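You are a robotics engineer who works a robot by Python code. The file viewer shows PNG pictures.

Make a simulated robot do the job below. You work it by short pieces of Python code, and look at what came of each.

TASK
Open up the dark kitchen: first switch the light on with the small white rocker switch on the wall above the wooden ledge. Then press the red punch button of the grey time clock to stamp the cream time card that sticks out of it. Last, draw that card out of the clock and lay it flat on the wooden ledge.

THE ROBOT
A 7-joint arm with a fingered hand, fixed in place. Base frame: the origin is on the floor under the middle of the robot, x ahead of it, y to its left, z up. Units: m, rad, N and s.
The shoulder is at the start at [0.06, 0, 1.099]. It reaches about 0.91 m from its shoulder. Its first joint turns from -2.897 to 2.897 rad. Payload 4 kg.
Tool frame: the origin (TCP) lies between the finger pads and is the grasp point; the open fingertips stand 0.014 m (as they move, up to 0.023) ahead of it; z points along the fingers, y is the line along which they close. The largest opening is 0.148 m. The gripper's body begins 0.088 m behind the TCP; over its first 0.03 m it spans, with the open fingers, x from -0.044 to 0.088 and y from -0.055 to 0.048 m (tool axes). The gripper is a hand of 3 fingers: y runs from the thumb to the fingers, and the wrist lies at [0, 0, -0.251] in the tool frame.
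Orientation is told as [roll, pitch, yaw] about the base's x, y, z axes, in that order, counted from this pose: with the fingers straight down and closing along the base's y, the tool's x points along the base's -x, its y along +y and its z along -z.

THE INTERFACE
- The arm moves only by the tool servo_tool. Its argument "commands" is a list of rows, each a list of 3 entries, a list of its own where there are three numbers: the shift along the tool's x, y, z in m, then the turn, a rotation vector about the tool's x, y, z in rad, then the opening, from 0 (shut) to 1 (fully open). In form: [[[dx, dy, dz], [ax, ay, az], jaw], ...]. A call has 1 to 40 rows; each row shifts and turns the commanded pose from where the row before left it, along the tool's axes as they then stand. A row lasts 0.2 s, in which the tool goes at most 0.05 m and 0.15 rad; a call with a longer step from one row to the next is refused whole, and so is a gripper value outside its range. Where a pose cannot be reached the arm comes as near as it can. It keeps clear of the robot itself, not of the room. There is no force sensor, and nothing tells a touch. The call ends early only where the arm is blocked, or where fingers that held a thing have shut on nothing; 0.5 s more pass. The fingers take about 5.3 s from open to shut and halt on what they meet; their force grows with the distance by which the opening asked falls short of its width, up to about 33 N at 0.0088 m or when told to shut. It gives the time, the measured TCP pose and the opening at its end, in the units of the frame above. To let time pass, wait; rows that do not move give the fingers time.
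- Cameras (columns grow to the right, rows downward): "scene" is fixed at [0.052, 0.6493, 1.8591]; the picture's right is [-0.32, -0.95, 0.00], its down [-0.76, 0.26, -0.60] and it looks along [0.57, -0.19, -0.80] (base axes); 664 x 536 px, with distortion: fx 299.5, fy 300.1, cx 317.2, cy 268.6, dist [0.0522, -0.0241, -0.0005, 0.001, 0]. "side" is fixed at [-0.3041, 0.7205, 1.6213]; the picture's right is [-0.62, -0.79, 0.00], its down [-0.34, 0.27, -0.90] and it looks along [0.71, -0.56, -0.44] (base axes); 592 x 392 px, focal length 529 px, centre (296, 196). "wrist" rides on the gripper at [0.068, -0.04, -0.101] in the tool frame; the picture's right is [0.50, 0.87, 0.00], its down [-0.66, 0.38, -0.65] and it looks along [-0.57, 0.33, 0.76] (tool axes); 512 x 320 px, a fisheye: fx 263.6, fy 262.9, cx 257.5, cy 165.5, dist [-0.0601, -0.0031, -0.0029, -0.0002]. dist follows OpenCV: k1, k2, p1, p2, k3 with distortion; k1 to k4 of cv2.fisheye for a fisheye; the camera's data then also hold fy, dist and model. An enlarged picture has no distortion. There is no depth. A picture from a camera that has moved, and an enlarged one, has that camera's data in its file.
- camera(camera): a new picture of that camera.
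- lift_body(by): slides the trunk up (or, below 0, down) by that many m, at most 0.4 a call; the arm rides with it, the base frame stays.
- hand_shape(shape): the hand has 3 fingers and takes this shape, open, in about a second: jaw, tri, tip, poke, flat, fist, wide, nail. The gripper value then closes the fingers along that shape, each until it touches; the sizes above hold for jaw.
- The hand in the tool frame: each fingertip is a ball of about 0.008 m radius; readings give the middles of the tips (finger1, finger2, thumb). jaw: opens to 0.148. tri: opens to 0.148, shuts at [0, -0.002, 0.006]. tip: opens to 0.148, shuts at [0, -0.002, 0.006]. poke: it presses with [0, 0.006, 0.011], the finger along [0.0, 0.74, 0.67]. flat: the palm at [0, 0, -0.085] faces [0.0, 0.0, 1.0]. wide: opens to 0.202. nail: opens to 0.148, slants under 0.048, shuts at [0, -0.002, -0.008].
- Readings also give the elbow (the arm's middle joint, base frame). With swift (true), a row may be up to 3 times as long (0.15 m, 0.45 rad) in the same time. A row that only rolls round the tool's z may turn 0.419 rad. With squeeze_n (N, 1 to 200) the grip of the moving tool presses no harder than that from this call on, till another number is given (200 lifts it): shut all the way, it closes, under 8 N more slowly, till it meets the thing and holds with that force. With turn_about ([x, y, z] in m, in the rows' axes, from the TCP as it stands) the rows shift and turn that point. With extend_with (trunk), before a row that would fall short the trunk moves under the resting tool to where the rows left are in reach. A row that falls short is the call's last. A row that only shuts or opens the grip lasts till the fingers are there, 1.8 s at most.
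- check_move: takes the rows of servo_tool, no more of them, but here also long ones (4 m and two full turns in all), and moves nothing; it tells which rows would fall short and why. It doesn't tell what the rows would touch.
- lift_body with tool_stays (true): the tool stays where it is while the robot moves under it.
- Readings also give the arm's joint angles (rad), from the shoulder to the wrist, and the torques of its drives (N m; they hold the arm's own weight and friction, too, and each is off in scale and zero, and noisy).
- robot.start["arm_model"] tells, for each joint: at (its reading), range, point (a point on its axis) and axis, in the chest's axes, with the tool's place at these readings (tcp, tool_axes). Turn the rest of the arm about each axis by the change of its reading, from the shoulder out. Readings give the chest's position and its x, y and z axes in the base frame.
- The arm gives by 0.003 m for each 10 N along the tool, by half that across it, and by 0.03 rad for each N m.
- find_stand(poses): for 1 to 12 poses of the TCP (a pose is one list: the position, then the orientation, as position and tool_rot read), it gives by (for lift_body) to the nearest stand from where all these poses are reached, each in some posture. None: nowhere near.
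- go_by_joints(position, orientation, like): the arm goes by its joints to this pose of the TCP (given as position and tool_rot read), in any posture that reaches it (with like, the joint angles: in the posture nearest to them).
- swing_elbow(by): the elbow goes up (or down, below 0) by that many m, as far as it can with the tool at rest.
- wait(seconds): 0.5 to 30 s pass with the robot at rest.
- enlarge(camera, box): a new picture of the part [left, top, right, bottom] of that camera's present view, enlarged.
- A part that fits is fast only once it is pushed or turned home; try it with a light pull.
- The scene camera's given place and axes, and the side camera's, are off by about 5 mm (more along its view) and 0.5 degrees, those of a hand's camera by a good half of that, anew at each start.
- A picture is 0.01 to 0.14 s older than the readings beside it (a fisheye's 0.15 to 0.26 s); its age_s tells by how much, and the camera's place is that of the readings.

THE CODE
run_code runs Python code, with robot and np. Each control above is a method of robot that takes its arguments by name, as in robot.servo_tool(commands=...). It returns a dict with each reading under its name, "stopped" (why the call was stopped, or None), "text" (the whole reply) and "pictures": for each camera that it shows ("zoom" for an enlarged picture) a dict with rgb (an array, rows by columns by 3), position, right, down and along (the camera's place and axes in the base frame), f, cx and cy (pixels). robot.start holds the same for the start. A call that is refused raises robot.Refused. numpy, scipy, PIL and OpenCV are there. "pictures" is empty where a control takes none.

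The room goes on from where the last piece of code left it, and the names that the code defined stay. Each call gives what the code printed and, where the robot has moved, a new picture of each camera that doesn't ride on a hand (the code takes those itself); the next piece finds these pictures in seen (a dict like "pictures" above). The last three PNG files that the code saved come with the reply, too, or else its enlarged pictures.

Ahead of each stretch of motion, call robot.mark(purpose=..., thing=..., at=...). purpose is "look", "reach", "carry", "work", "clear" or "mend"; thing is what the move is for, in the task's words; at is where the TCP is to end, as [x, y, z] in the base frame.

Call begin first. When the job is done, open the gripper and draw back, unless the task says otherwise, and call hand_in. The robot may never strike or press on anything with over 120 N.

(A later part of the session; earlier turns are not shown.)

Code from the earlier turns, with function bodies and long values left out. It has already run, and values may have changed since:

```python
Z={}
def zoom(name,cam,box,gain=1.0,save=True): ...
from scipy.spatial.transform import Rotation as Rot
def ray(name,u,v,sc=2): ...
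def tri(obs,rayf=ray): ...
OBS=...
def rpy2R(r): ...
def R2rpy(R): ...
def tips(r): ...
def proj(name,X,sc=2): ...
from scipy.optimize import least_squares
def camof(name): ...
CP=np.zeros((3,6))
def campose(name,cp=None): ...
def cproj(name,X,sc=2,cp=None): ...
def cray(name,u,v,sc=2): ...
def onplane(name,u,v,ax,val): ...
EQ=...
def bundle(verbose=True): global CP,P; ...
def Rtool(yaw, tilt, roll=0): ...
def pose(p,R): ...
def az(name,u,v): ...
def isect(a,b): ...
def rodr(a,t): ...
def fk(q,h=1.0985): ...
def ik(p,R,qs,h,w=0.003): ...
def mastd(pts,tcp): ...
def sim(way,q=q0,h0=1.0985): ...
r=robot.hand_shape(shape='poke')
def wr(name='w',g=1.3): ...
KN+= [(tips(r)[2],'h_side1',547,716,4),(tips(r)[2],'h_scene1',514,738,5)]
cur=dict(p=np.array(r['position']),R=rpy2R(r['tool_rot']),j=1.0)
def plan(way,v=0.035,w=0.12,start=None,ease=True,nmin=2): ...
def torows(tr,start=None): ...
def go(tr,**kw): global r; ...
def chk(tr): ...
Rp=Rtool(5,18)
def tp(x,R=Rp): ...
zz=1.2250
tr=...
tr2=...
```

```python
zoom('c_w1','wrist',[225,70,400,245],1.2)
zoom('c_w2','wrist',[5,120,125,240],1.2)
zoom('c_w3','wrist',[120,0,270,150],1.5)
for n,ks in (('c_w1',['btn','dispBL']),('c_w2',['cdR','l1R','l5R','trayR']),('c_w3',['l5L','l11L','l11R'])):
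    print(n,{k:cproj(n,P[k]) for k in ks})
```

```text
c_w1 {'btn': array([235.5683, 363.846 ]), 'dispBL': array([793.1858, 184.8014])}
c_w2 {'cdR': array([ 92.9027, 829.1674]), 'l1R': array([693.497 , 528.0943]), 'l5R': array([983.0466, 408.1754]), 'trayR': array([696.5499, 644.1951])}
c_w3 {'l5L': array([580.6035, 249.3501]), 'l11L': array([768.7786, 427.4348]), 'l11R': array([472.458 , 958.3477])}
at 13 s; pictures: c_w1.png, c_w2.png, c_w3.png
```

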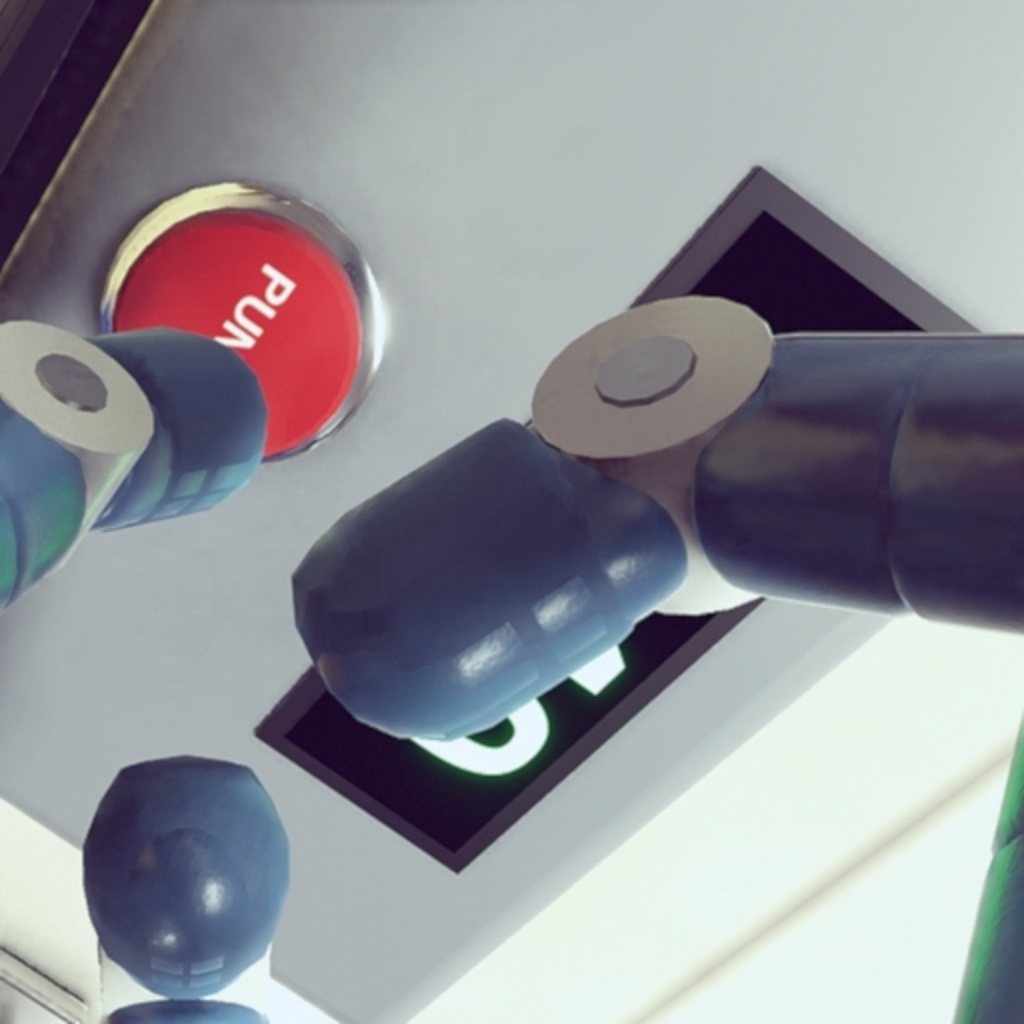

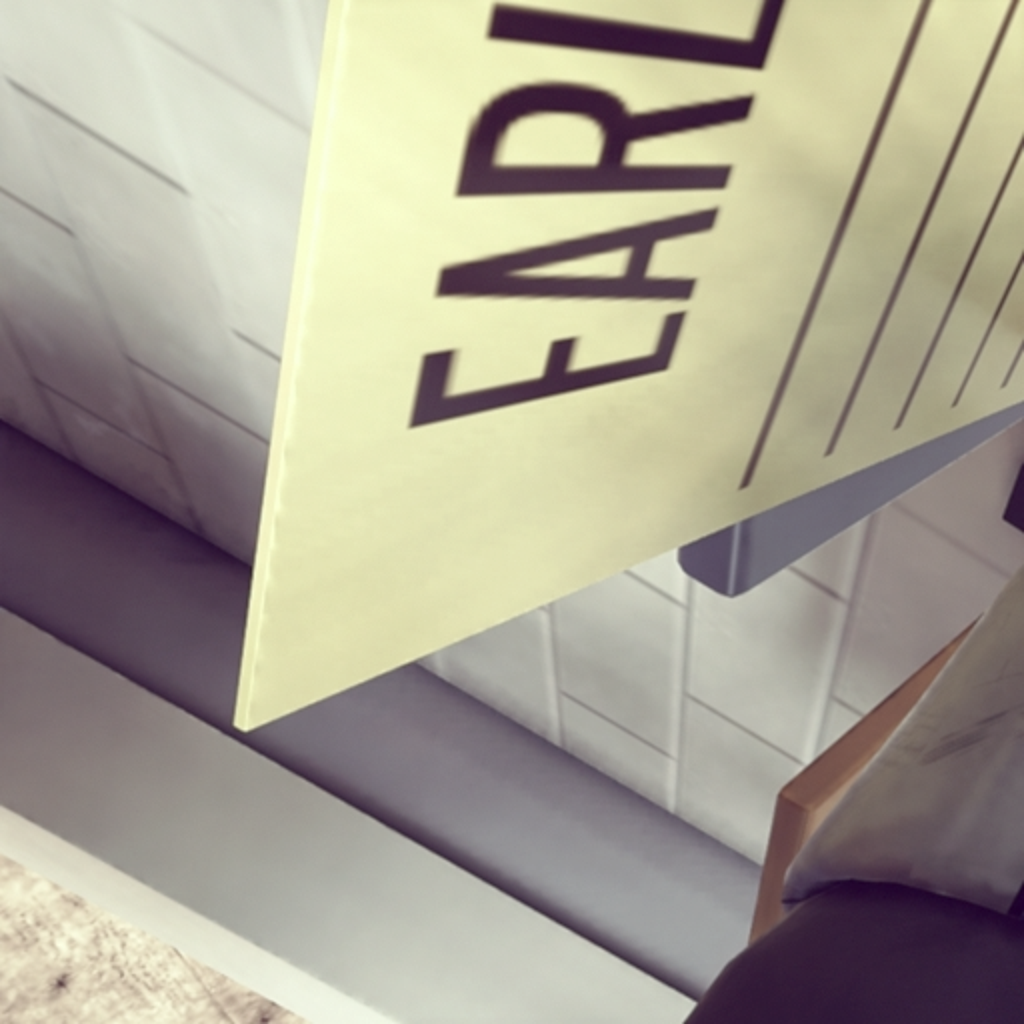

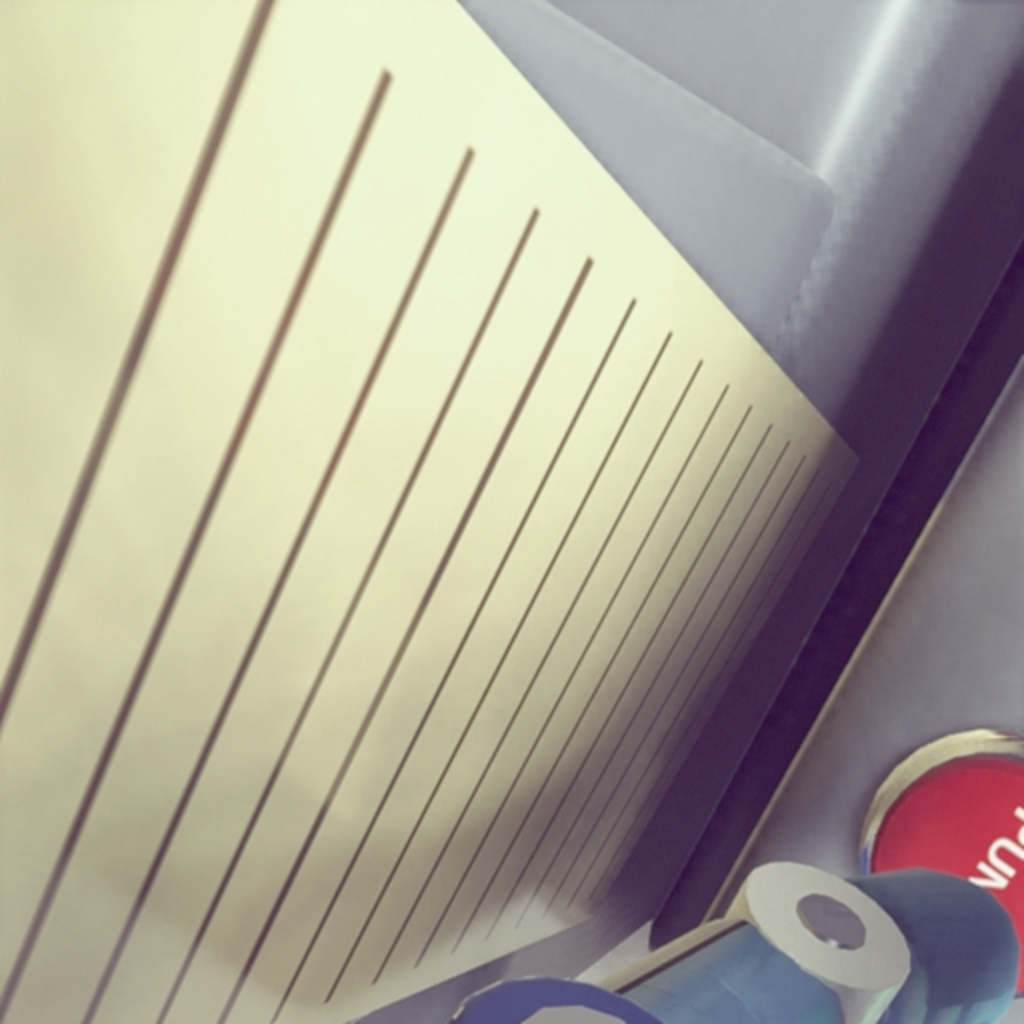

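```python
OBS['btn'].append(('c_w1',237,335));OBS['dispBL'].append(('c_w1',760,168))
OBS['dispBR']=[('c_scene',882,220),('c_side',688,22),('c_w1',254,733)]
OBS['dispTR']=[('c_scene',910,89),('ck_side2',649,188),('c_w1',458,874)]
OBS['cdR'].append(('c_w2',245,731));OBS['l1R'].append(('c_w2',744,488));OBS['l5R'].append(('c_w2',1004,386));OBS['trayR'].append(('c_w2',738,596))
OBS['l5L'].append(('c_w3',591,259));OBS['l11L'].append(('c_w3',771,425));OBS['l11R'].append(('c_w3',486,940))
KN.append((tips(r)[2],'c_scene',620,620,5))
EQ.append((2,['dispBL','dispBR'],0.0002))
bundle()
print('far left corner',onplane('c_w3',858,459,2,P['l11L'][2]))
```

```text
cost 109.9714009421219 dof 109
[[-0.0041 -0.0037 -0.0042  0.0016 -0.0055  0.0067]
 [-0.0021  0.0031 -0.0063  0.0002  0.0087  0.0069]
 [-0.0015  0.0028  0.0046 -0.0032  0.0015  0.0002]]
scrL [0.4666 0.2412 1.2441] [0.0005 0.0004 0.0004] [0.1, 0.2, 0.2, 0.3]
scrR [0.4664 0.1788 1.2441] [0.0005 0.0004 0.0004] [0.2, 0.3, 0.2, 0.4]
rTL [0.4634 0.2317 1.2718] [0.0005 0.0004 0.0004] [0.3, 0.2, 0.2]
rTR [0.4629 0.1885 1.2719] [0.0005 0.0004 0.0004] [0.1, 0.3, 0.2]
rBL [0.4564 0.2318 1.2168] [0.0005 0.0004 0.0005] [0.5, 0.3, 0.3, 0.6]
rBR [0.4563 0.1885 1.217 ] [0.0005 0.0004 0.0005] [0.3, 0.3, 0.1]
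lgBR [0.4743 0.1012 1.1495] [0.0011 0.0009 0.0009] [0.5, 0.2, 0.5]
lgFR [0.2759 0.1011 1.1489] [0.0007 0.0008 0.0008] [0.2, 0.6, 0.4]
lgFL [0.2767 0.3612 1.1495] [0.0009 0.0009 0.001 ] [0.7, 0.7]
lgBL [0.474 0.36  1.15 ] [0.0014 0.001  0.0009] [0.1, 0.1]
btn [0.3521 0.5026 1.2019] [0.0006 0.0005 0.0005] [0.4, 0.4, 0.8]
cdL [0.243  0.5604 1.1502] [0.0007 0.0005 0.0007] [0.2, 0.2]
cdR [0.2245 0.4773 1.1505] [0.0005 0.0005 0.0006] [0.1, 0.4, 0.4]
l1L [0.2722 0.5489 1.1503] [0.0007 0.0005 0.0007] [0.1, 0.1]
l1R [0.2557 0.4754 1.1504] [0.0005 0.0005 0.0006] [0.2, 0.2, 0.2]
l5L [0.3091 0.5406 1.1502] [0.0007 0.0004 0.0006] [0.2, 0.1, 0.3]
l5R [0.293  0.4672 1.1503] [0.0006 0.0005 0.0006] [0.1, 0.0, 0.0]
l11L [0.3645 0.5286 1.1503] [0.0007 0.0005 0.0006] [0.1, 0.2, 0.2]
l11R [0.3483 0.4551 1.1503] [0.0006 0.0005 0.0005] [0.1, 0.2, 0.1]
trayR [0.258  0.4533 1.1489] [0.0005 0.0006 0.0006] [0.2, 0.3, 0.2]
dispBL [0.3572 0.5502 1.2372] [0.0006 0.0004 0.0005] [0.1, 0.2, 0.2]
dispBR [0.3567 0.4537 1.2369] [0.0005 0.0004 0.0005] [0.3, 0.2, 0.2]
dispTR [0.3565 0.4534 1.2733] [0.0005 0.0005 0.0005] [0.1, 0.1, 0.2]
h_side [4.0113 6.4261]
h_side [ 1.4076 -0.2882]
h_side [-4.3924  2.8637]
h_scene [8.2671 9.6668]
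h_scene [5.9694 1.0961]
t1_w [ -2.6315 -17.9968]
t2_w [ 21.4025 -33.0494]
t3_w [ 7.7994 -9.9093]
h_side1 [-0.0796 -3.787 ]
h_scene1 [ 8.9217 -2.6068]
c_scene [13.0186  3.6309]
far left corner [0.4093 0.5242 1.1503]
at 13 s; pictures: none, as the robot has not moved
```

```python
cur['p']=np.array(r['position'])
tr=[(tp([x,.5024,1.2025]),Rp,1.) for x in (.332,.339,.343,.346,.348,.3497)]
robot.mark(purpose='work',thing='red punch button',at=tr[-1][0].tolist())
go(tr)
zoom('d_scene','scene',[305,295,385,360],1.0)
zoom('d_w1','wrist',[190,70,330,210],1.2)
zoom('d_w3','wrist',[90,0,270,180],1.8)
```

```text
time_s: 14.2
position: [0.3359, 0.5022, 1.204]
tool_rot: [1.253, 0.0, -1.484]
width: 0.0
shape: poke
fingertips: [[0.0167, 0.0095, -0.032], [-0.0169, 0.0092, -0.0332], [0.0003, 0.0003, 0.0056]]
joint angles: [-0.81, 0.627, 0.99, 1.581, -1.735, 1.681, 1.967]
joint torques: [5.55, -13.93, -0.62, -7.58, -2.42, 0.76, -0.09]
elbow: [0.1829, 0.1767, 1.3619]
joints allow a turn about the tool's z of: [1.047, -4.887]
trunk travel left (down, up): [-0.534, 0.056]
chest position: [-0.0016, 0.0007, 1.0986]
chest axes: [[1.0, 0.0008, 0.0015], [-0.0008, 1.0, 0.0], [-0.0015, 0.0, 1.0]]
stopped None pos err [-0.0084  0.0006  0.0001] rot err [-0.0003  0.0036 -0.0005]
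[[0.3071 0.5165 1.223 ]
 [0.3088 0.4829 1.2231]
 [0.3413 0.503  1.2025]]
at 14 s; pictures: scene, side, d_scene.png, d_w1.png, d_w3.png
```

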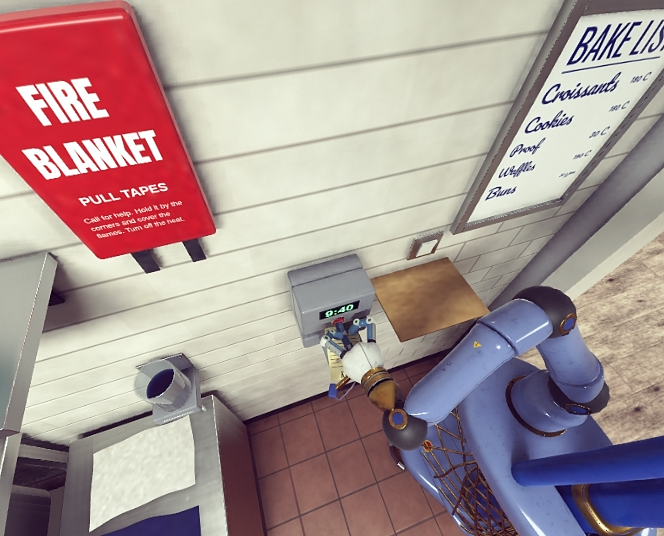

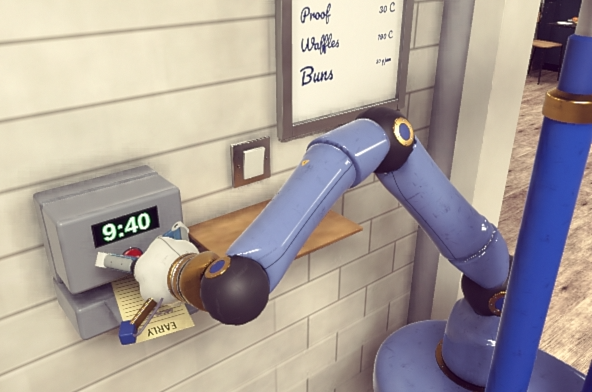

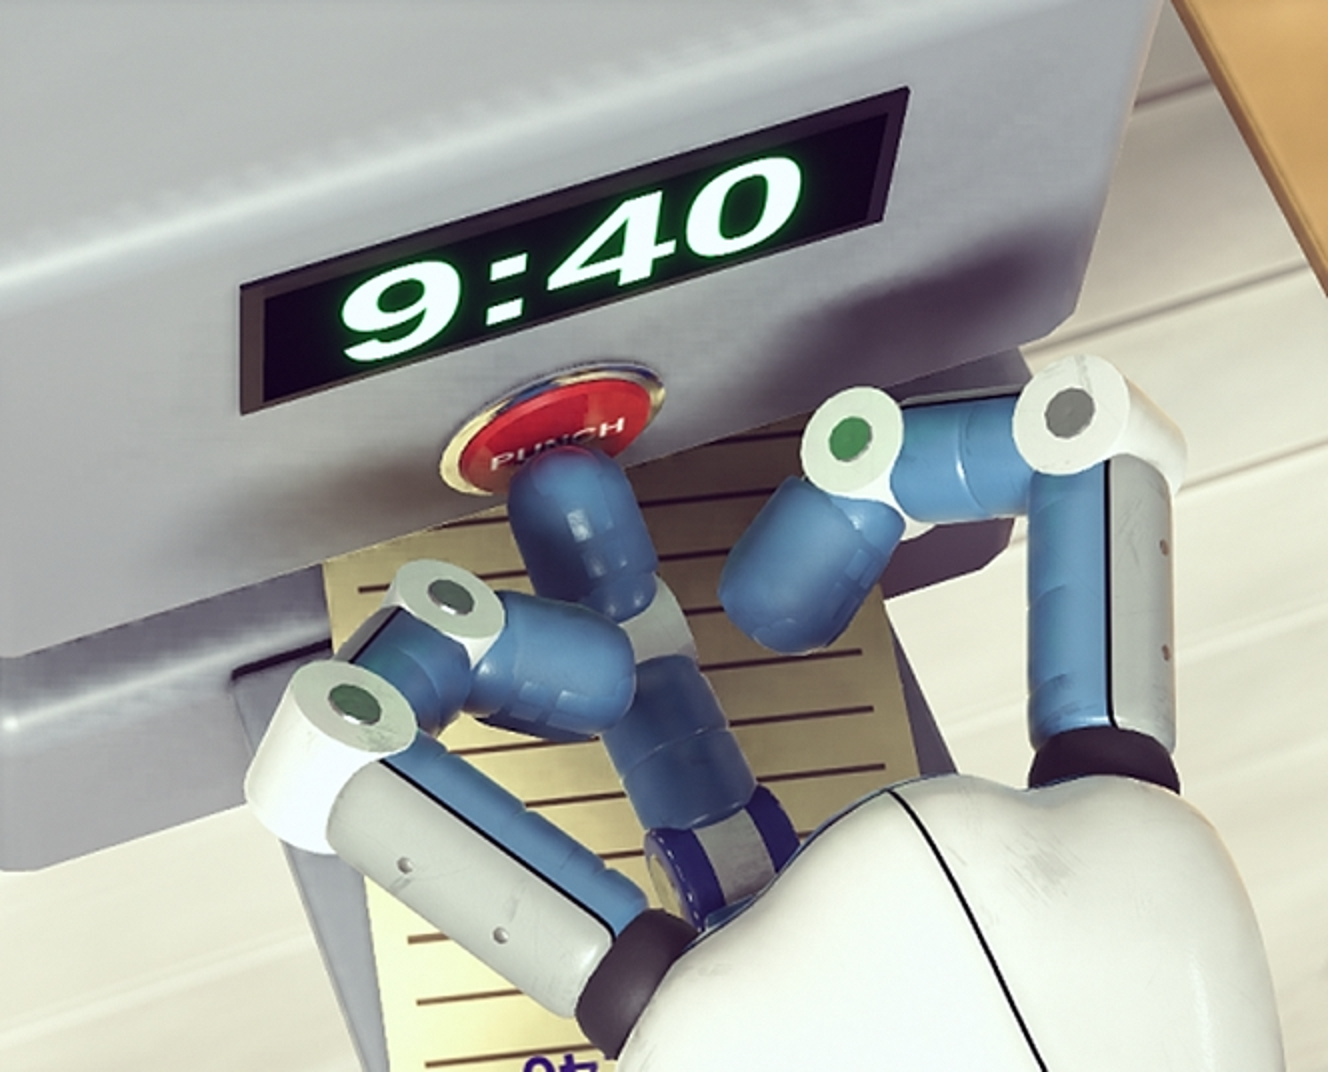

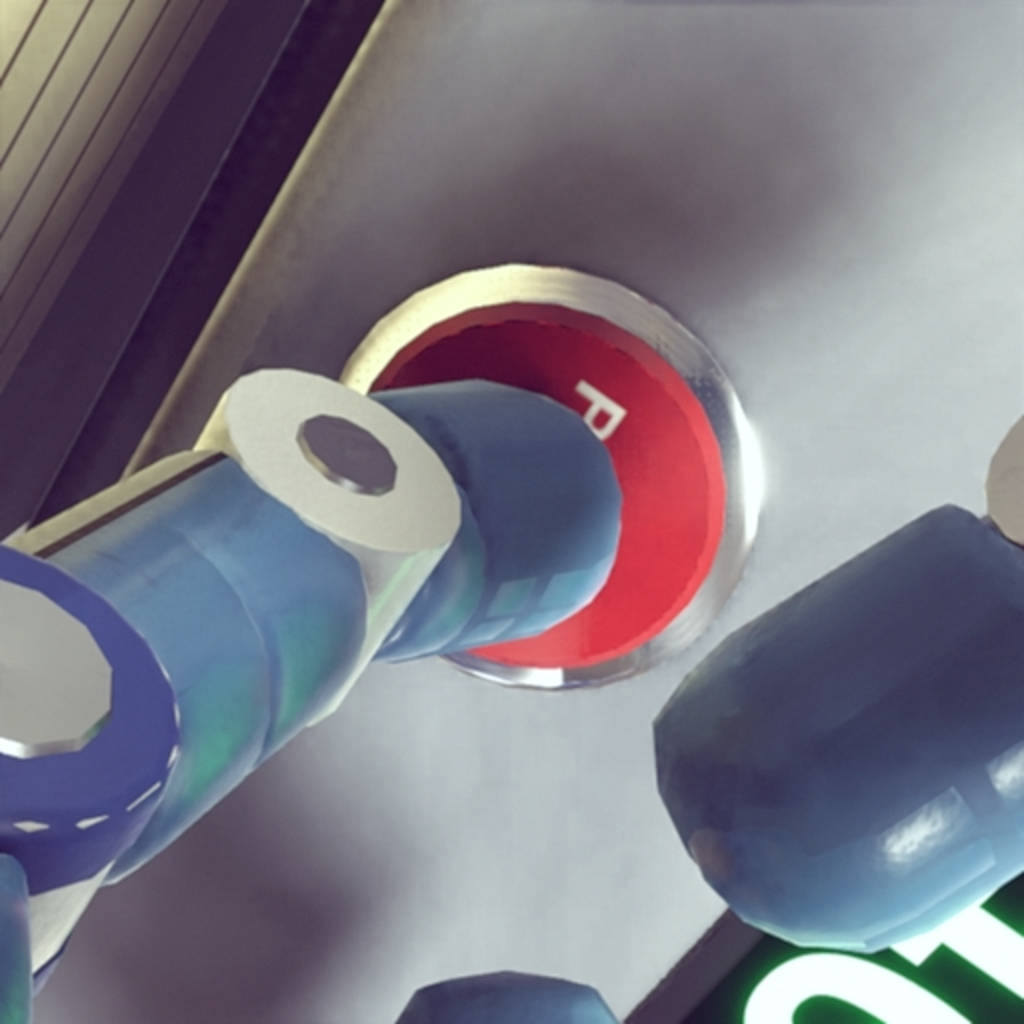

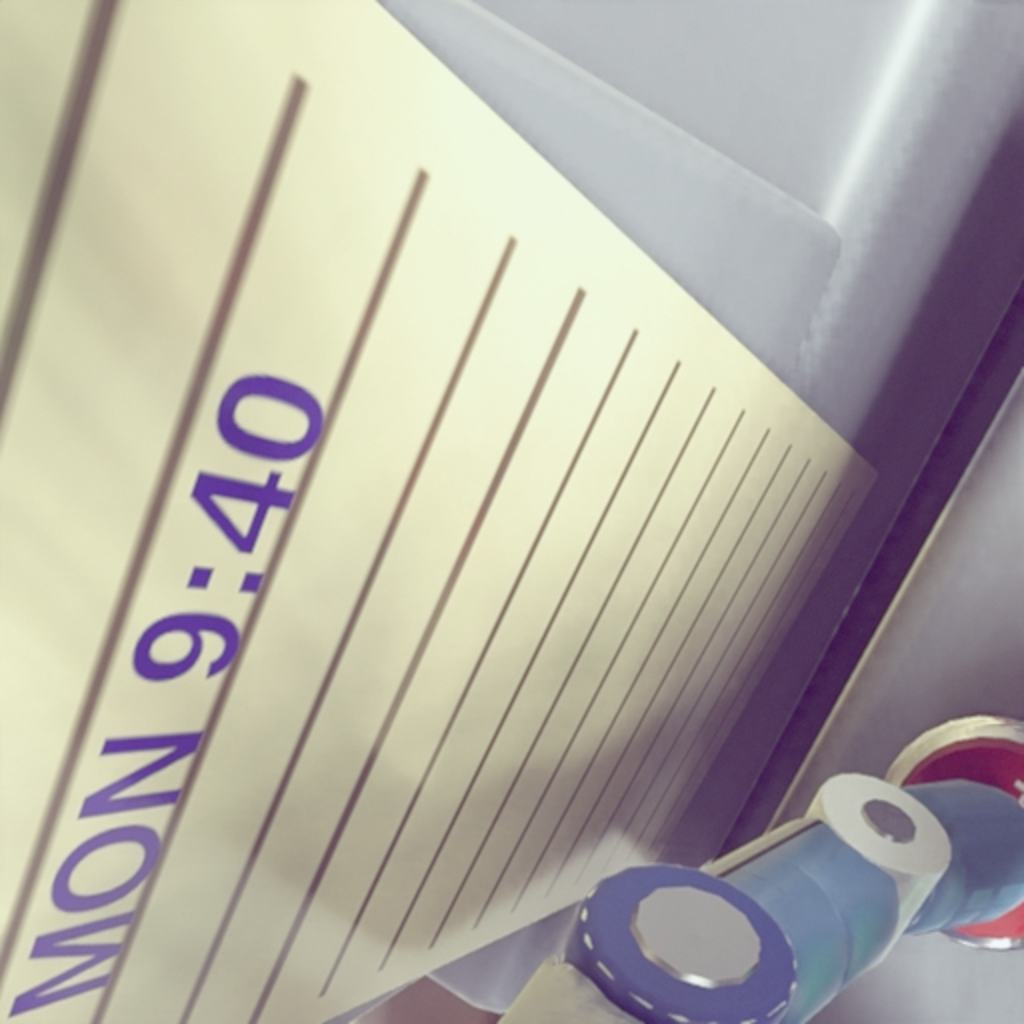

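```python
r_press=r
PS=[pose([.205,.44,1.154],Rtool(58,0)),pose([.24,.492,1.154],Rtool(58,0)),pose([.17,.50,1.16],Rtool(68,0)),pose([.17,.40,1.165],Rtool(70,0)),pose([.18,.30,1.165],Rtool(70,0)),pose([.26,.16,1.153],Rtool(70,0))]
print(robot.find_stand(poses=PS)['text'])
tr3=plan([(tp([.315,.5024,1.206]),Rp,1),(np.array([.275,.475,1.22]),Rtool(18,15),1),(np.array([.232,.425,1.215]),Rtool(38,10),1)],v=0.025)
print(len(tr3));chk(tr3)
```

```text
by: -0.4
9
every row is in reach
fingertips at the last pose, as now bent (base frame): [[0.198, 0.419, 1.231], [0.217, 0.392, 1.23], [0.236, 0.428, 1.214]]
at 14 s; pictures: scene, side
```

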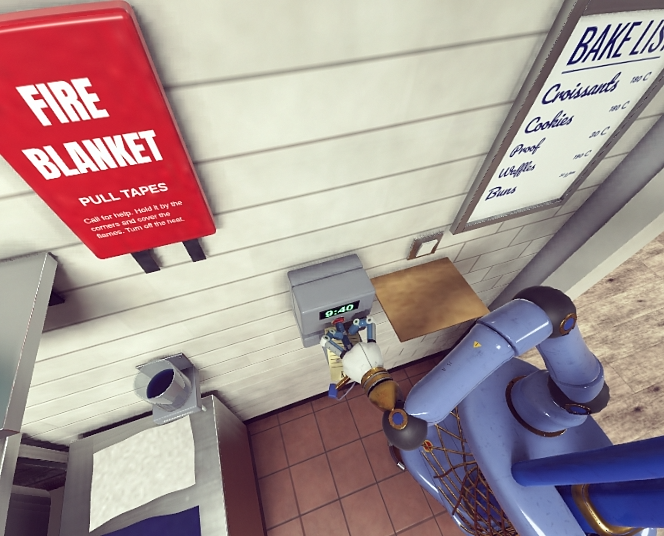

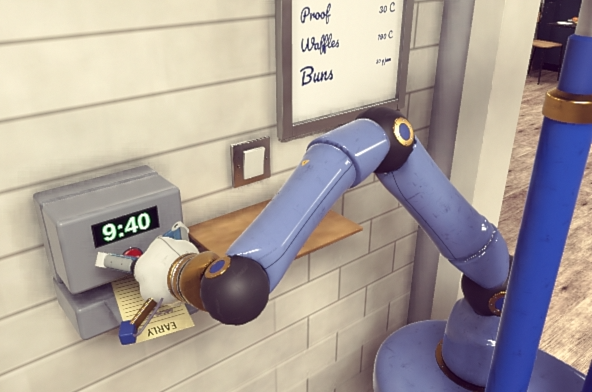

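```python
tr3=plan([(tp([.317,.5024,1.206]),Rp,1),(np.array([.275,.475,1.218]),Rtool(18,14),1),(np.array([.228,.42,1.192]),Rtool(38,3),1)],v=0.025)
c=robot.check_move(commands=torows(tr3));print(c['text'])
if 'every row is in reach' in c['text']:
    robot.mark(purpose='clear',thing='red punch button',at=tr3[-1][0].tolist())
    go(tr3)
    zoom('e_scene','scene',[295,295,415,415],1.0)
    wr(g=1)
```

```text
every row is in reach
fingertips at the last pose, as now bent (base frame): [[0.193, 0.413, 1.204], [0.212, 0.386, 1.203], [0.232, 0.423, 1.192]]
time_s: 16.5
position: [0.2263, 0.4192, 1.1926]
tool_rot: [1.52, -0.001, -0.905]
width: 0.0
shape: poke
fingertips: [[0.0167, 0.0095, -0.032], [-0.0169, 0.0092, -0.0332], [0.0003, 0.0003, 0.0056]]
joint angles: [-0.417, -0.014, 1.264, 2.468, -1.984, 1.18, 2.534]
joint torques: [0.45, -3.07, -0.14, -5.03, -0.57, 0.94, -0.03]
elbow: [0.0534, 0.0312, 1.4348]
joints allow a turn about the tool's z of: [0.873, -5.585]
trunk travel left (down, up): [-0.534, 0.056]
chest position: [-0.0002, 0.0007, 1.0981]
chest axes: [[1.0, 0.0, -0.0001], [0.0, 1.0, -0.0003], [0.0001, 0.0003, 1.0]]
stopped None pos err [-0.0017 -0.0008  0.0006] rot err [ 0.0002 -0.0018  0.0026]
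[[0.1912 0.4129 1.2037]
 [0.211  0.3857 1.2035]
 [0.2305 0.4229 1.1926]]
at 16 s; pictures: scene, side, e_scene.png, w.png
```

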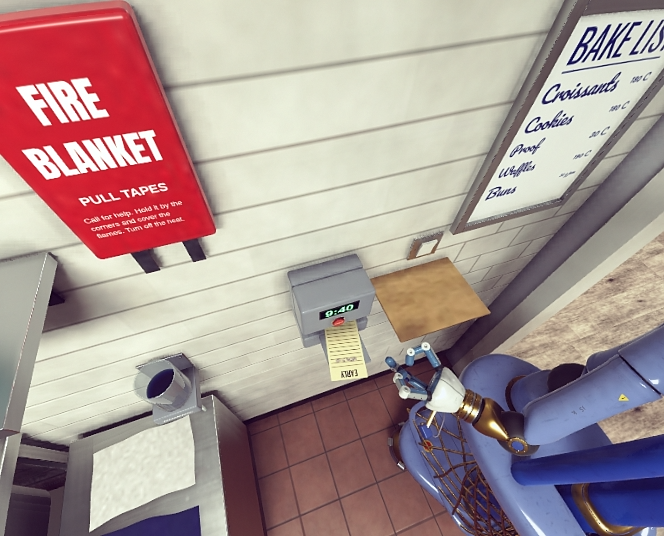

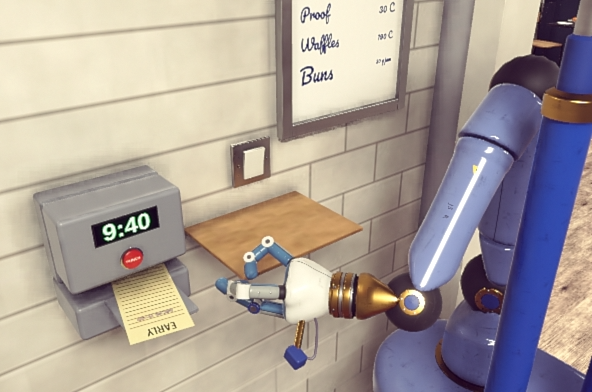

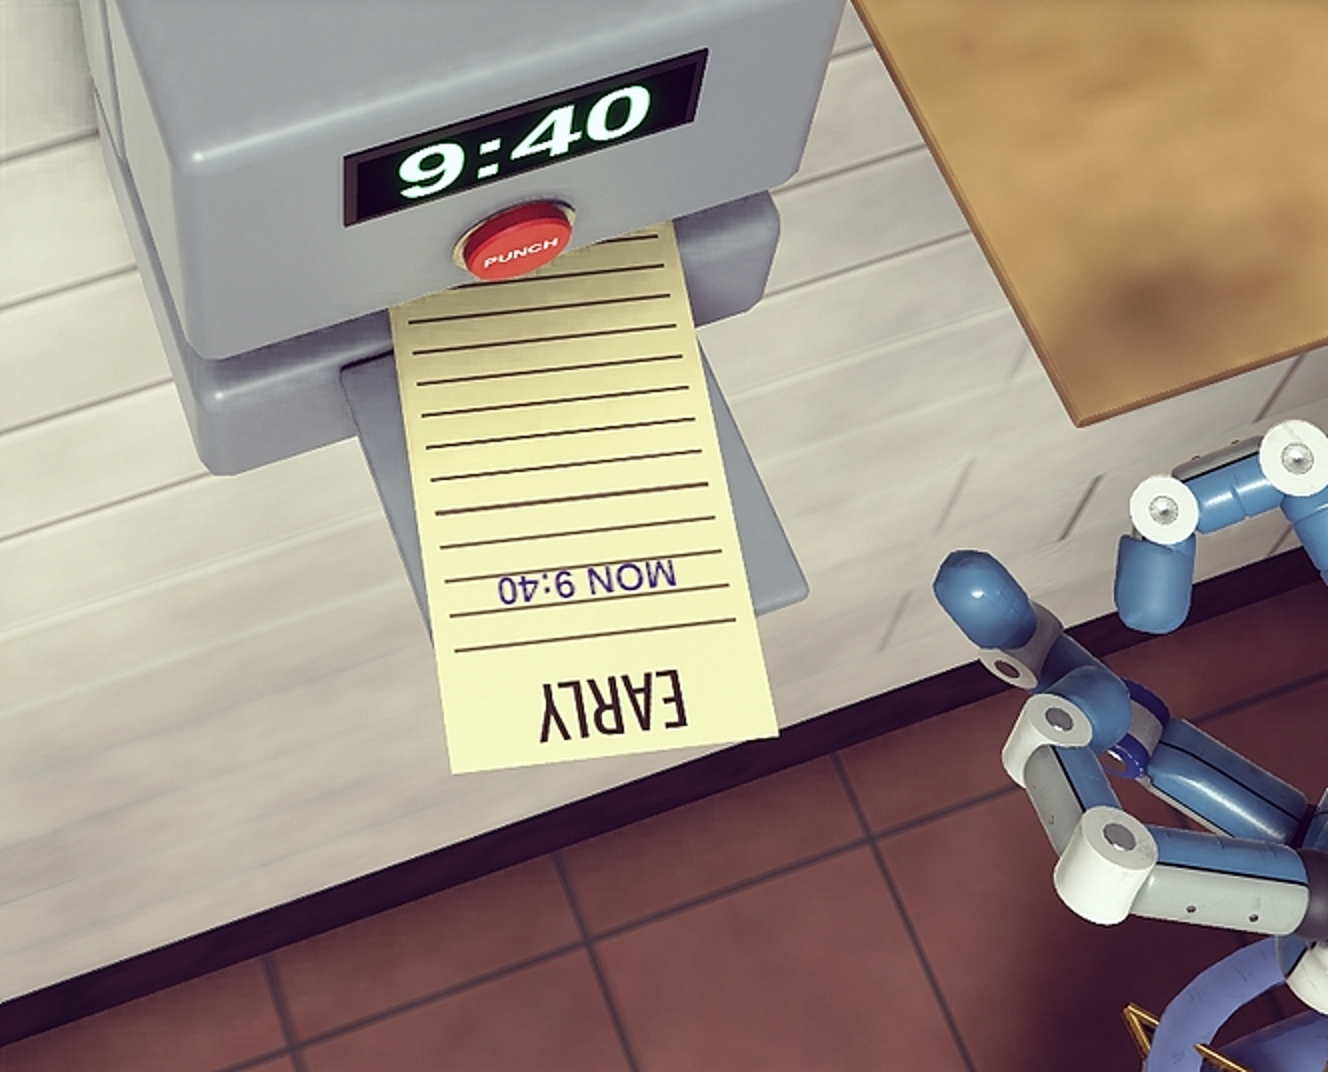

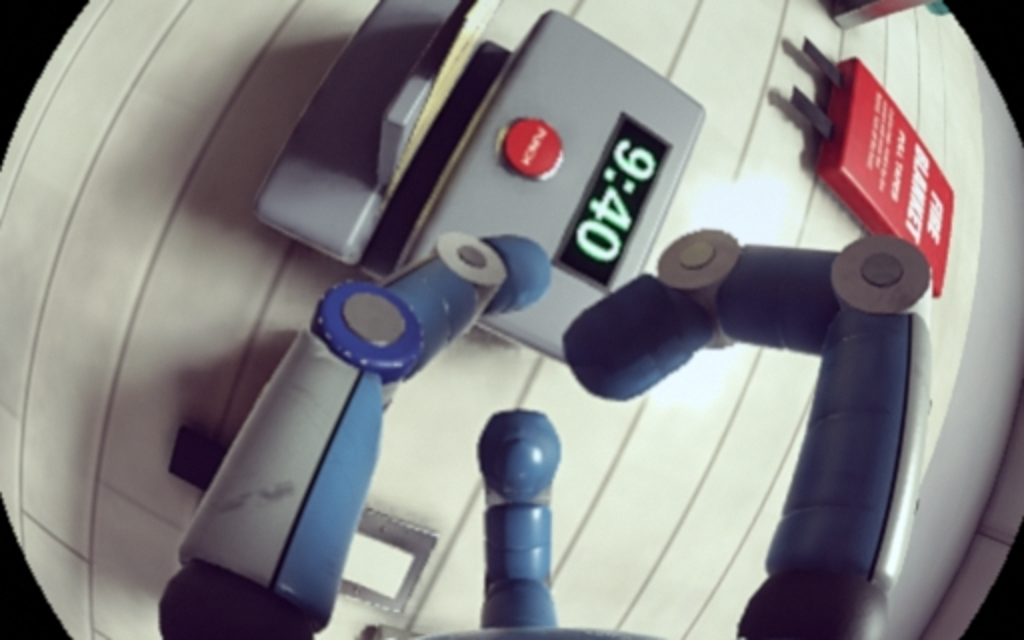

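```python
cur['p']=cur['p']-np.array([0.0017,0.0012,-0.0006])
r_e=r
zoom('e_w','wrist',[170,0,350,160],1.0)
robot.mark(purpose='reach',thing='cream time card',at=[0.238,0.489,1.154])
r=robot.lift_body(by=-0.38,tool_stays=True);print(r['text'],r['stopped'])
```

```text
time_s: 17.5
position: [0.2264, 0.4192, 1.1928]
tool_rot: [1.516, 0.0, -0.905]
width: 0.0
shape: poke
fingertips: [[0.0167, 0.0095, -0.032], [-0.0169, 0.0092, -0.0332], [0.0003, 0.0003, 0.0056]]
joint angles: [-0.428, -0.176, 1.182, 2.436, -1.93, 0.995, 2.512]
joint torques: [0.23, -0.98, -0.82, -5.21, -0.48, 1.01, -0.02]
elbow: [0.0038, 0.013, 1.4115]
out of reach, approached as far as the arm can: row 1
trunk travel left (down, up): [-0.511, 0.079]
chest position: [0.0003, -0.0003, 1.0765]
chest axes: [[1.0, 0.0, 0.0001], [0.0, 1.0, -0.0001], [-0.0001, 0.0001, 1.0]] None
at 17 s; pictures: scene, side, e_w.png
```

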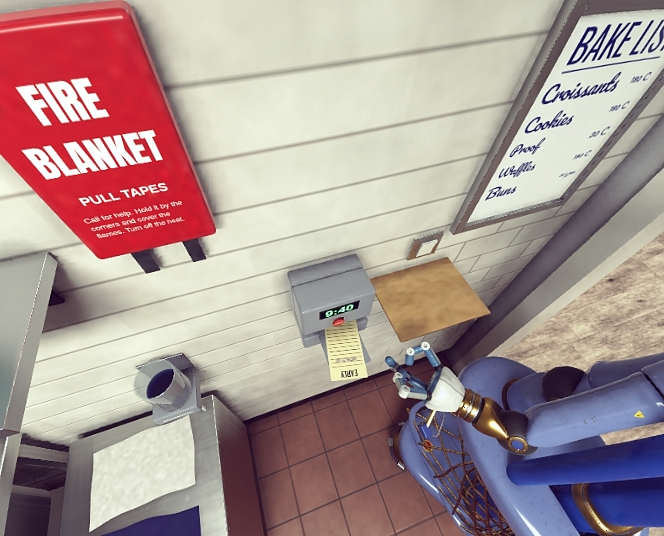

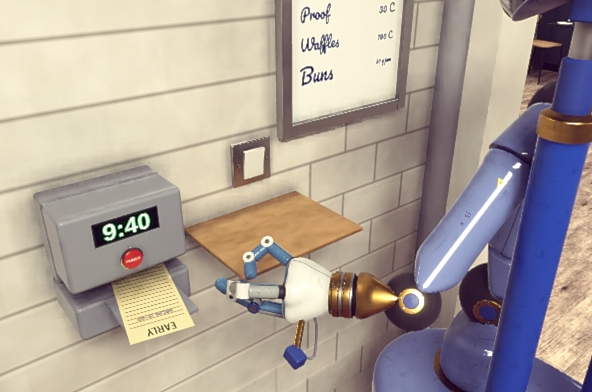

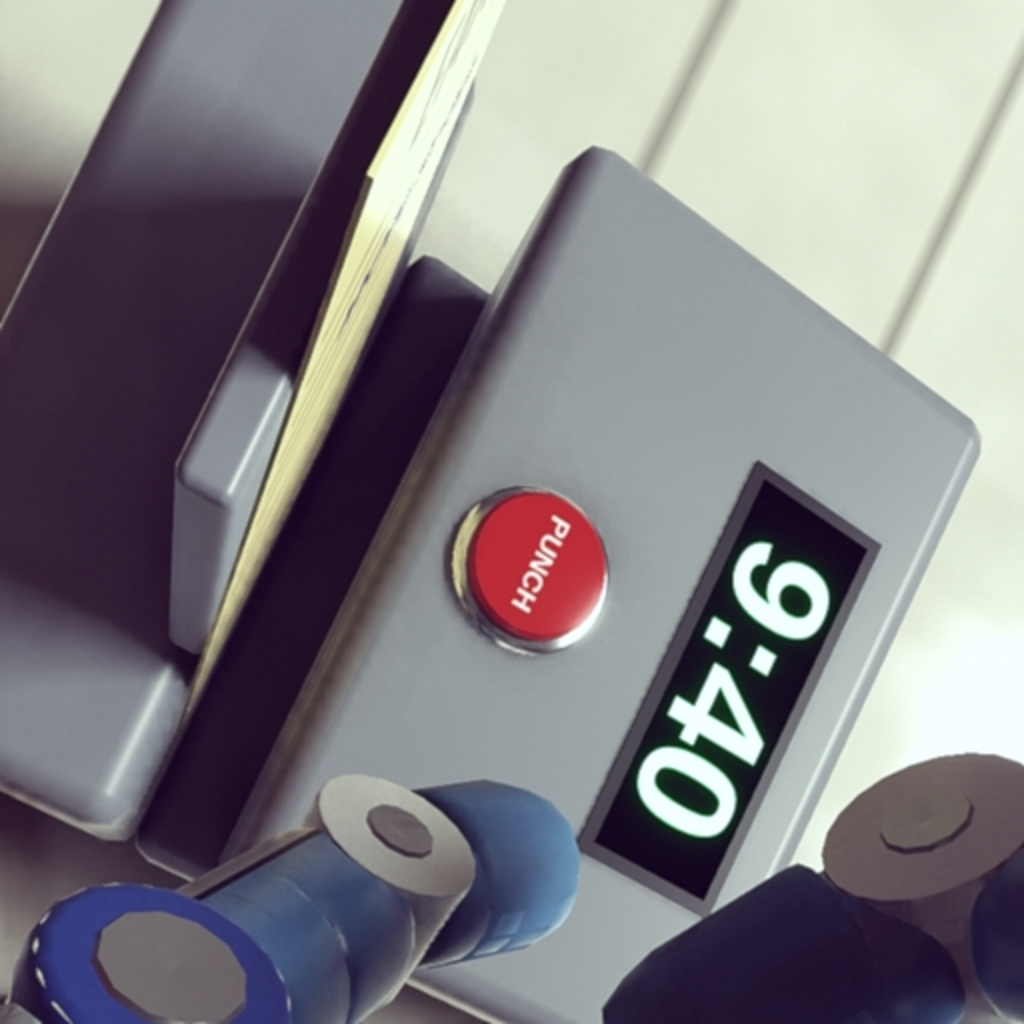

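```python
def cardway(yg,yl,ylay,roll=0,xo=.185,gy=.492):
    d=np.array([np.cos(np.radians(yg)),np.sin(np.radians(yg)),0]);g=np.array([.238,gy,1.154])
    return [(g-0.05*d,Rtool(yg,0,roll),1.),(g,Rtool(yg,0,roll),1.),(np.array([xo,gy+.005,1.158]),Rtool(yg+8,0,roll),1.),(np.array([xo+.003,.36,1.165]),Rtool((yg+8+yl)/2,0,roll),1.),(np.array([.22,max(ylay,.31),1.165]),Rtool(yl,0,roll),1.),(np.array([.256,ylay,1.153]),Rtool(yl,0,roll),1.)]
for a in [(-12,0,.28),(-12,0,.25),(-20,-8,.27),(-27,-15,.25),(-35,-23,.22),(0,12,.28),(0,0,.28),(15,0,.30),(30,0,.32)]:
    print(a,robot.check_move(commands=torows(cardway(*a)))['text'].split('fingertips')[0])
zoom('head','side',[430,0,592,130],1.0)
```

```text
(-12, 0, 0.28) every row is in reach

(-12, 0, 0.25) every row is in reach

(-20, -8, 0.27) every row is in reach

(-27, -15, 0.25) would fall short: row 3 (row 3: the arm would meet the robot's body; short by 0.036 m and 0.087 rad; another posture of the arm reaches the last pose; with extend_with the robot looks for a place from which the rows are in reach)

(-35, -23, 0.22) would fall short: row 1, 3, 4, 5, 6 (row 1: the arm would meet the robot's body; short by 0.01 m and 0.122 rad; another posture of the arm reaches the last pose; with extend_with the robot looks for a place from which the rows are in reach)

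(0, 12, 0.28) would fall short: row 6 (row 6: joint 4 at its end (1 is at the shoulder); short by 0.014 m and 0.0 rad; no clear posture reaches the last pose from here; it does with the tool turned by [0.035, -0.175, -0.192] rad about the base axes; with extend_with the robot looks for a place from which the rows are in reach)

(0, 0, 0.28) every row is in reach

(15, 0, 0.3) every row is in reach

(30, 0, 0.32) every row is in reach
at 17 s; pictures: scene, side, head.png
```

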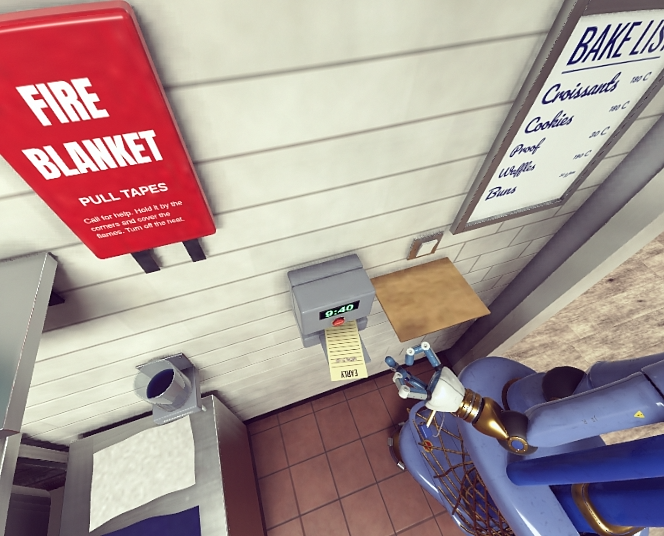

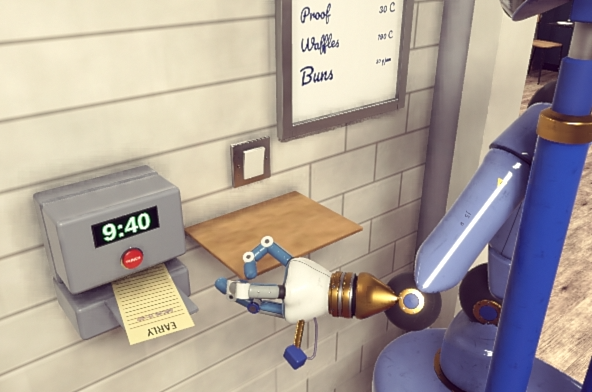

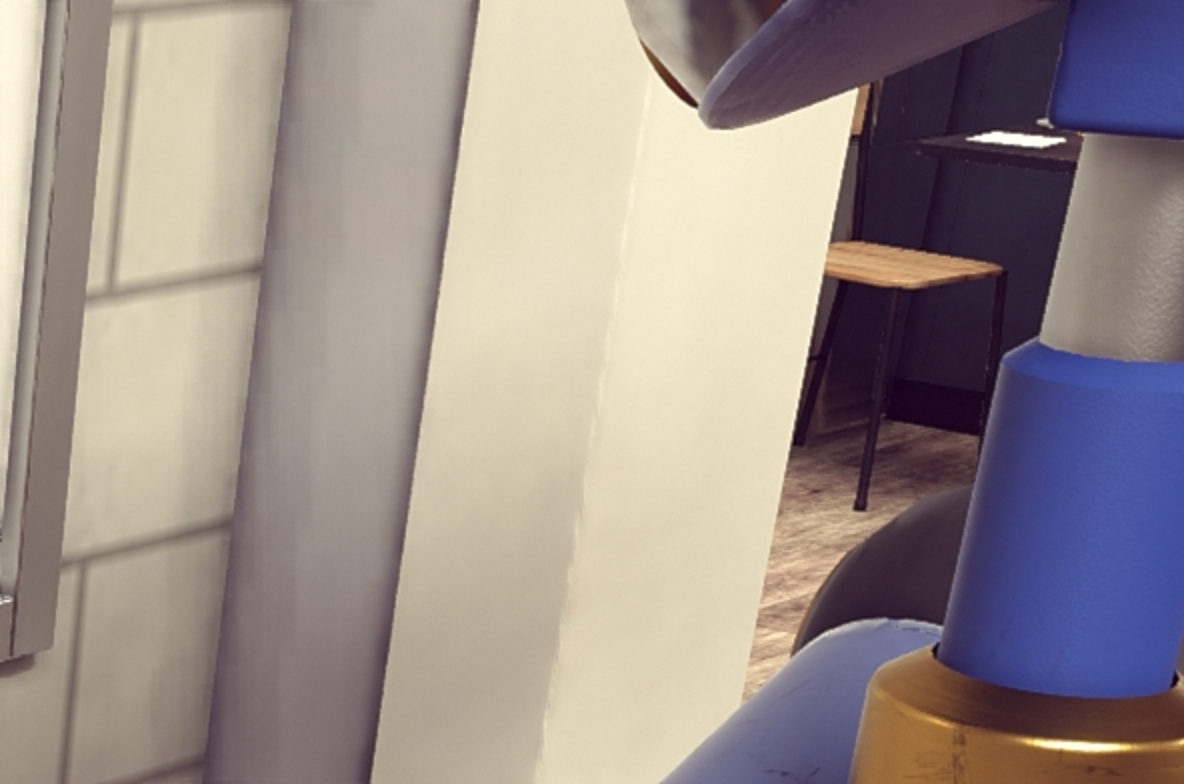

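```python
OBS['cdR'].append(('e_w',373,178));OBS['btn'].append(('e_w',540,566));OBS['dispBL'].append(('e_w',757,461));OBS['dispBR'].append(('e_w',581,849));OBS['dispTR'].append(('e_w',708,912))
OBS['dispTL']=[('c_scene',240,288),('ck_side2',377,270),('e_w',881,544)]
OBS['l5L'].append(('d_w3',582,289));OBS['l11L'].append(('d_w3',791,444))
OBS['l2L']=[('cd_scene',506,776),('cd_side',484,588),('c_w3',388,71),('d_w3',301,77)]
OBS['l7R']=[('cd_scene',816,527),('cd_side',783,369),('c_w3',327,1003),('d_w3',321,997)]
OBS['cdFL']=[('c_w3',858,459),('d_w3',877,471)]
EQ[1][1].extend(['l2L','l7R','cdFL']);EQ.append((2,['dispTL','dispTR'],0.0002))
KN.append((tips(r_e)[2],'e_scene',971,589,6))
KN=[(X,n,u,v,(sg*2 if n.endswith('_w') else max(sg,6))) for X,n,u,v,sg in KN]
VD={}
def vkey(n): return tuple(np.round(Z[n]['position'],4))
def campose(name,cp=None):
    cp=CP if cp is None else cp
    z=Z[name];k=camof(name);c=cp[k]
    R=np.stack([z['right'],z['down'],z['along']],1)
    if k==2 and vkey(name) in VD: c=c+VD[vkey(name)]
    return z['position']+R@c[:3], R@Rot.from_rotvec(c[3:]).as_matrix()
import functools
_c={}
def camof(name):
    p=Z[name]['position']
    return 0 if abs(p[2]-1.8591)<1e-3 else 1 if abs(p[0]+.3041)<1e-3 else 2
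def bundle(verbose=True):
    global CP,P
    keys=list(OBS)
    vs=sorted({vkey(o[0]) for k in keys for o in OBS[k] if camof(o[0])==2})
    x0=np.concatenate([CP.ravel()]+[VD.get(v,np.zeros(6)) for v in vs]+[P[k] if k in P else tri(OBS[k],cray)[0] for k in keys]);n0=18+6*len(vs)
    sig=np.array([[.004,.004,.008,.007,.007,.007]]*2+[[.0025,.0025,.004,.004,.004,.004]]);sv=np.array([.0008]*3+[.002]*3)
    def res(x):
        cp=x[:18].reshape(3,6);Pp=dict(zip(keys,x[n0:].reshape(-1,3)));vd=x[18:n0].reshape(-1,6);VD.update(zip(vs,vd))
        r=[(cp/sig).ravel(),(vd/sv).ravel()];cache={}
        def pj(n,X):
            if n not in cache: cache[n]=campose(n,cp)
            p,R=cache[n];z=Z[n];d=R.T@(X-p);return 2*np.array([z['cx']+z['f']*d[0]/d[2],z['cy']+z['f']*d[1]/d[2]])
        for k in keys:
            for n,u,v in OBS[k]: r.append((pj(n,Pp[k])-[u,v])/(2.0 if not k.startswith(('lg','tray','btn')) else 3.5))
        for X,n,u,v,sg in KN: r.append((pj(n,X)-[u,v])/sg)
        for ax,ks,sg in EQ:
            a=np.array([Pp[k][ax] for k in ks]);r.append((a-a.mean())/sg)
        return np.concatenate(r)
    o=least_squares(res,x0,x_scale=0.005);res(o.x)
    CP=o.x[:18].reshape(3,6);P=dict(zip(keys,o.x[n0:].reshape(-1,3)))
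    sd=np.sqrt(np.diag(np.linalg.inv(o.jac.T@o.jac)))
    print('cost',2*o.cost,'dof',len(o.fun)-len(x0));print(CP)
    for v in vs: print(np.array(v),VD[v])
    if verbose:
        for i,k in enumerate(keys): print(k,P[k],sd[n0+3*i:n0+3+3*i],tri(OBS[k],cray)[1])
        for X,n,u,v,sg in KN: print(n,cproj(n,X)-[u,v])
P['cdFL']=np.array([.409,.524,1.15])
bundle()
print(cproj('d_scene',tips(r_press)[2]))
```

```text
cost 439.15591080248976 dof 144
[[-0.0024 -0.0031 -0.0012 -0.0001 -0.0049  0.004 ]
 [ 0.0009 -0.0003 -0.0039 -0.0031  0.0068  0.0042]
 [-0.0013  0.0027  0.0059 -0.0046  0.0069 -0.0022]]
[0.103  0.4093 1.1582] [ 0.0008 -0.0002 -0.0007 -0.0013 -0.0018  0.0018]
[0.2046 0.5615 1.1985] [-0.      0.0025 -0.0019 -0.0009 -0.0075  0.0036]
[0.2224 0.561  1.1971] [-0.0004 -0.0019  0.0025  0.0004  0.0124 -0.0069]
[0.253  0.0076 1.4378] [-0.0001 -0.0006 -0.0001  0.0009 -0.0008  0.0009]
[0.308  0.2688 1.2176] [-0.0004  0.0004  0.0004 -0.0002 -0.0007  0.    ]
scrL [0.4644 0.2411 1.2445] [0.0007 0.0006 0.0008] [0.0, 0.2, 0.1, 0.2]
scrR [0.4643 0.1792 1.2444] [0.0007 0.0006 0.0008] [0.2, 0.1, 0.2, 0.2]
rTL [0.4613 0.2317 1.272 ] [0.0007 0.0006 0.0007] [0.3, 0.1, 0.3]
rTR [0.4609 0.1887 1.2721] [0.0007 0.0006 0.0007] [0.1, 0.2, 0.1]
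rBL [0.4541 0.2317 1.2175] [0.0007 0.0006 0.0008] [0.4, 0.3, 0.3, 0.4]
rBR [0.4541 0.1887 1.2176] [0.0007 0.0006 0.0008] [0.3, 0.3, 0.1]
lgBR [0.472  0.102  1.1506] [0.0013 0.0012 0.0012] [0.5, 0.2, 0.4]
lgFR [0.2751 0.1011 1.1502] [0.0009 0.0011 0.0011] [0.3, 0.3, 0.2]
lgFL [0.2752 0.3599 1.1506] [0.0011 0.001  0.0012] [0.8, 0.8]
lgBL [0.4711 0.3596 1.151 ] [0.0017 0.0012 0.0012] [0.0, 0.0]
btn [0.3499 0.501  1.2033] [0.0009 0.0007 0.001 ] [0.4, 0.3, 0.9, 0.3]
cdL [0.2412 0.5582 1.1514] [0.0008 0.0008 0.0011] [0.2, 0.2]
cdR [0.223  0.4748 1.1511] [0.0006 0.0007 0.0009] [0.3, 0.3, 0.3, 0.4]
l1L [0.2702 0.5468 1.1516] [0.0008 0.0008 0.0011] [0.0, 0.0]
l1R [0.2541 0.4736 1.1516] [0.0007 0.0007 0.001 ] [0.1, 0.1, 0.1]
l5L [0.307  0.5392 1.1519] [0.0008 0.0007 0.001 ] [0.1, 0.2, 0.1, 0.3]
l5R [0.2911 0.4657 1.1516] [0.0007 0.0007 0.001 ] [0.0, 0.1, 0.1]
l11L [0.3618 0.5274 1.152 ] [0.0009 0.0007 0.001 ] [0.4, 0.3, 0.2, 0.8]
l11R [0.3459 0.4538 1.1517] [0.0008 0.0007 0.001 ] [0.1, 0.0, 0.1]
trayR [0.2562 0.4516 1.1501] [0.0008 0.0009 0.0011] [0.2, 0.4, 0.2]
dispBL [0.3545 0.5484 1.2385] [0.0008 0.0007 0.0009] [0.1, 0.3, 0.2, 0.1]
dispBR [0.354  0.4525 1.2383] [0.0007 0.0006 0.0009] [0.0, 0.1, 0.7, 0.7]
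dispTR [0.354  0.4524 1.2742] [0.0007 0.0006 0.0009] [0.4, 0.4, 0.3, 1.0]
dispTL [0.3546 0.5485 1.2743] [0.0008 0.0007 0.0009] [0.3, 0.4, 0.3]
l2L [0.2808 0.5448 1.1512] [0.0008 0.0007 0.001 ] [0.1, 0.4, 0.2, 0.6]
l7R [0.3075 0.4617 1.1513] [0.0007 0.0007 0.001 ] [0.8, 0.9, 1.0, 2.6]
cdFL [0.4093 0.5226 1.1514] [0.0027 0.0008 0.0011] [0.4, 0.4]
h_side [1.8323 6.0204]
h_side [-0.9625  2.1931]
h_side [-4.4826  3.37  ]
h_scene [7.0306 5.7648]
h_scene [ 4.7162 -0.1071]
t1_w [  0.3157 -14.3713]
t2_w [  3.6582 -17.3789]
t3_w [-16.1405 -13.9902]
h_side1 [-1.6664 -2.9962]
h_scene1 [ 8.3105 -5.0531]
c_scene [-3.8237 -3.4302]
e_scene [ 8.5087 -1.7538]
[568.8682 514.0482]
at 17 s; pictures: none, as the robot has not moved
```

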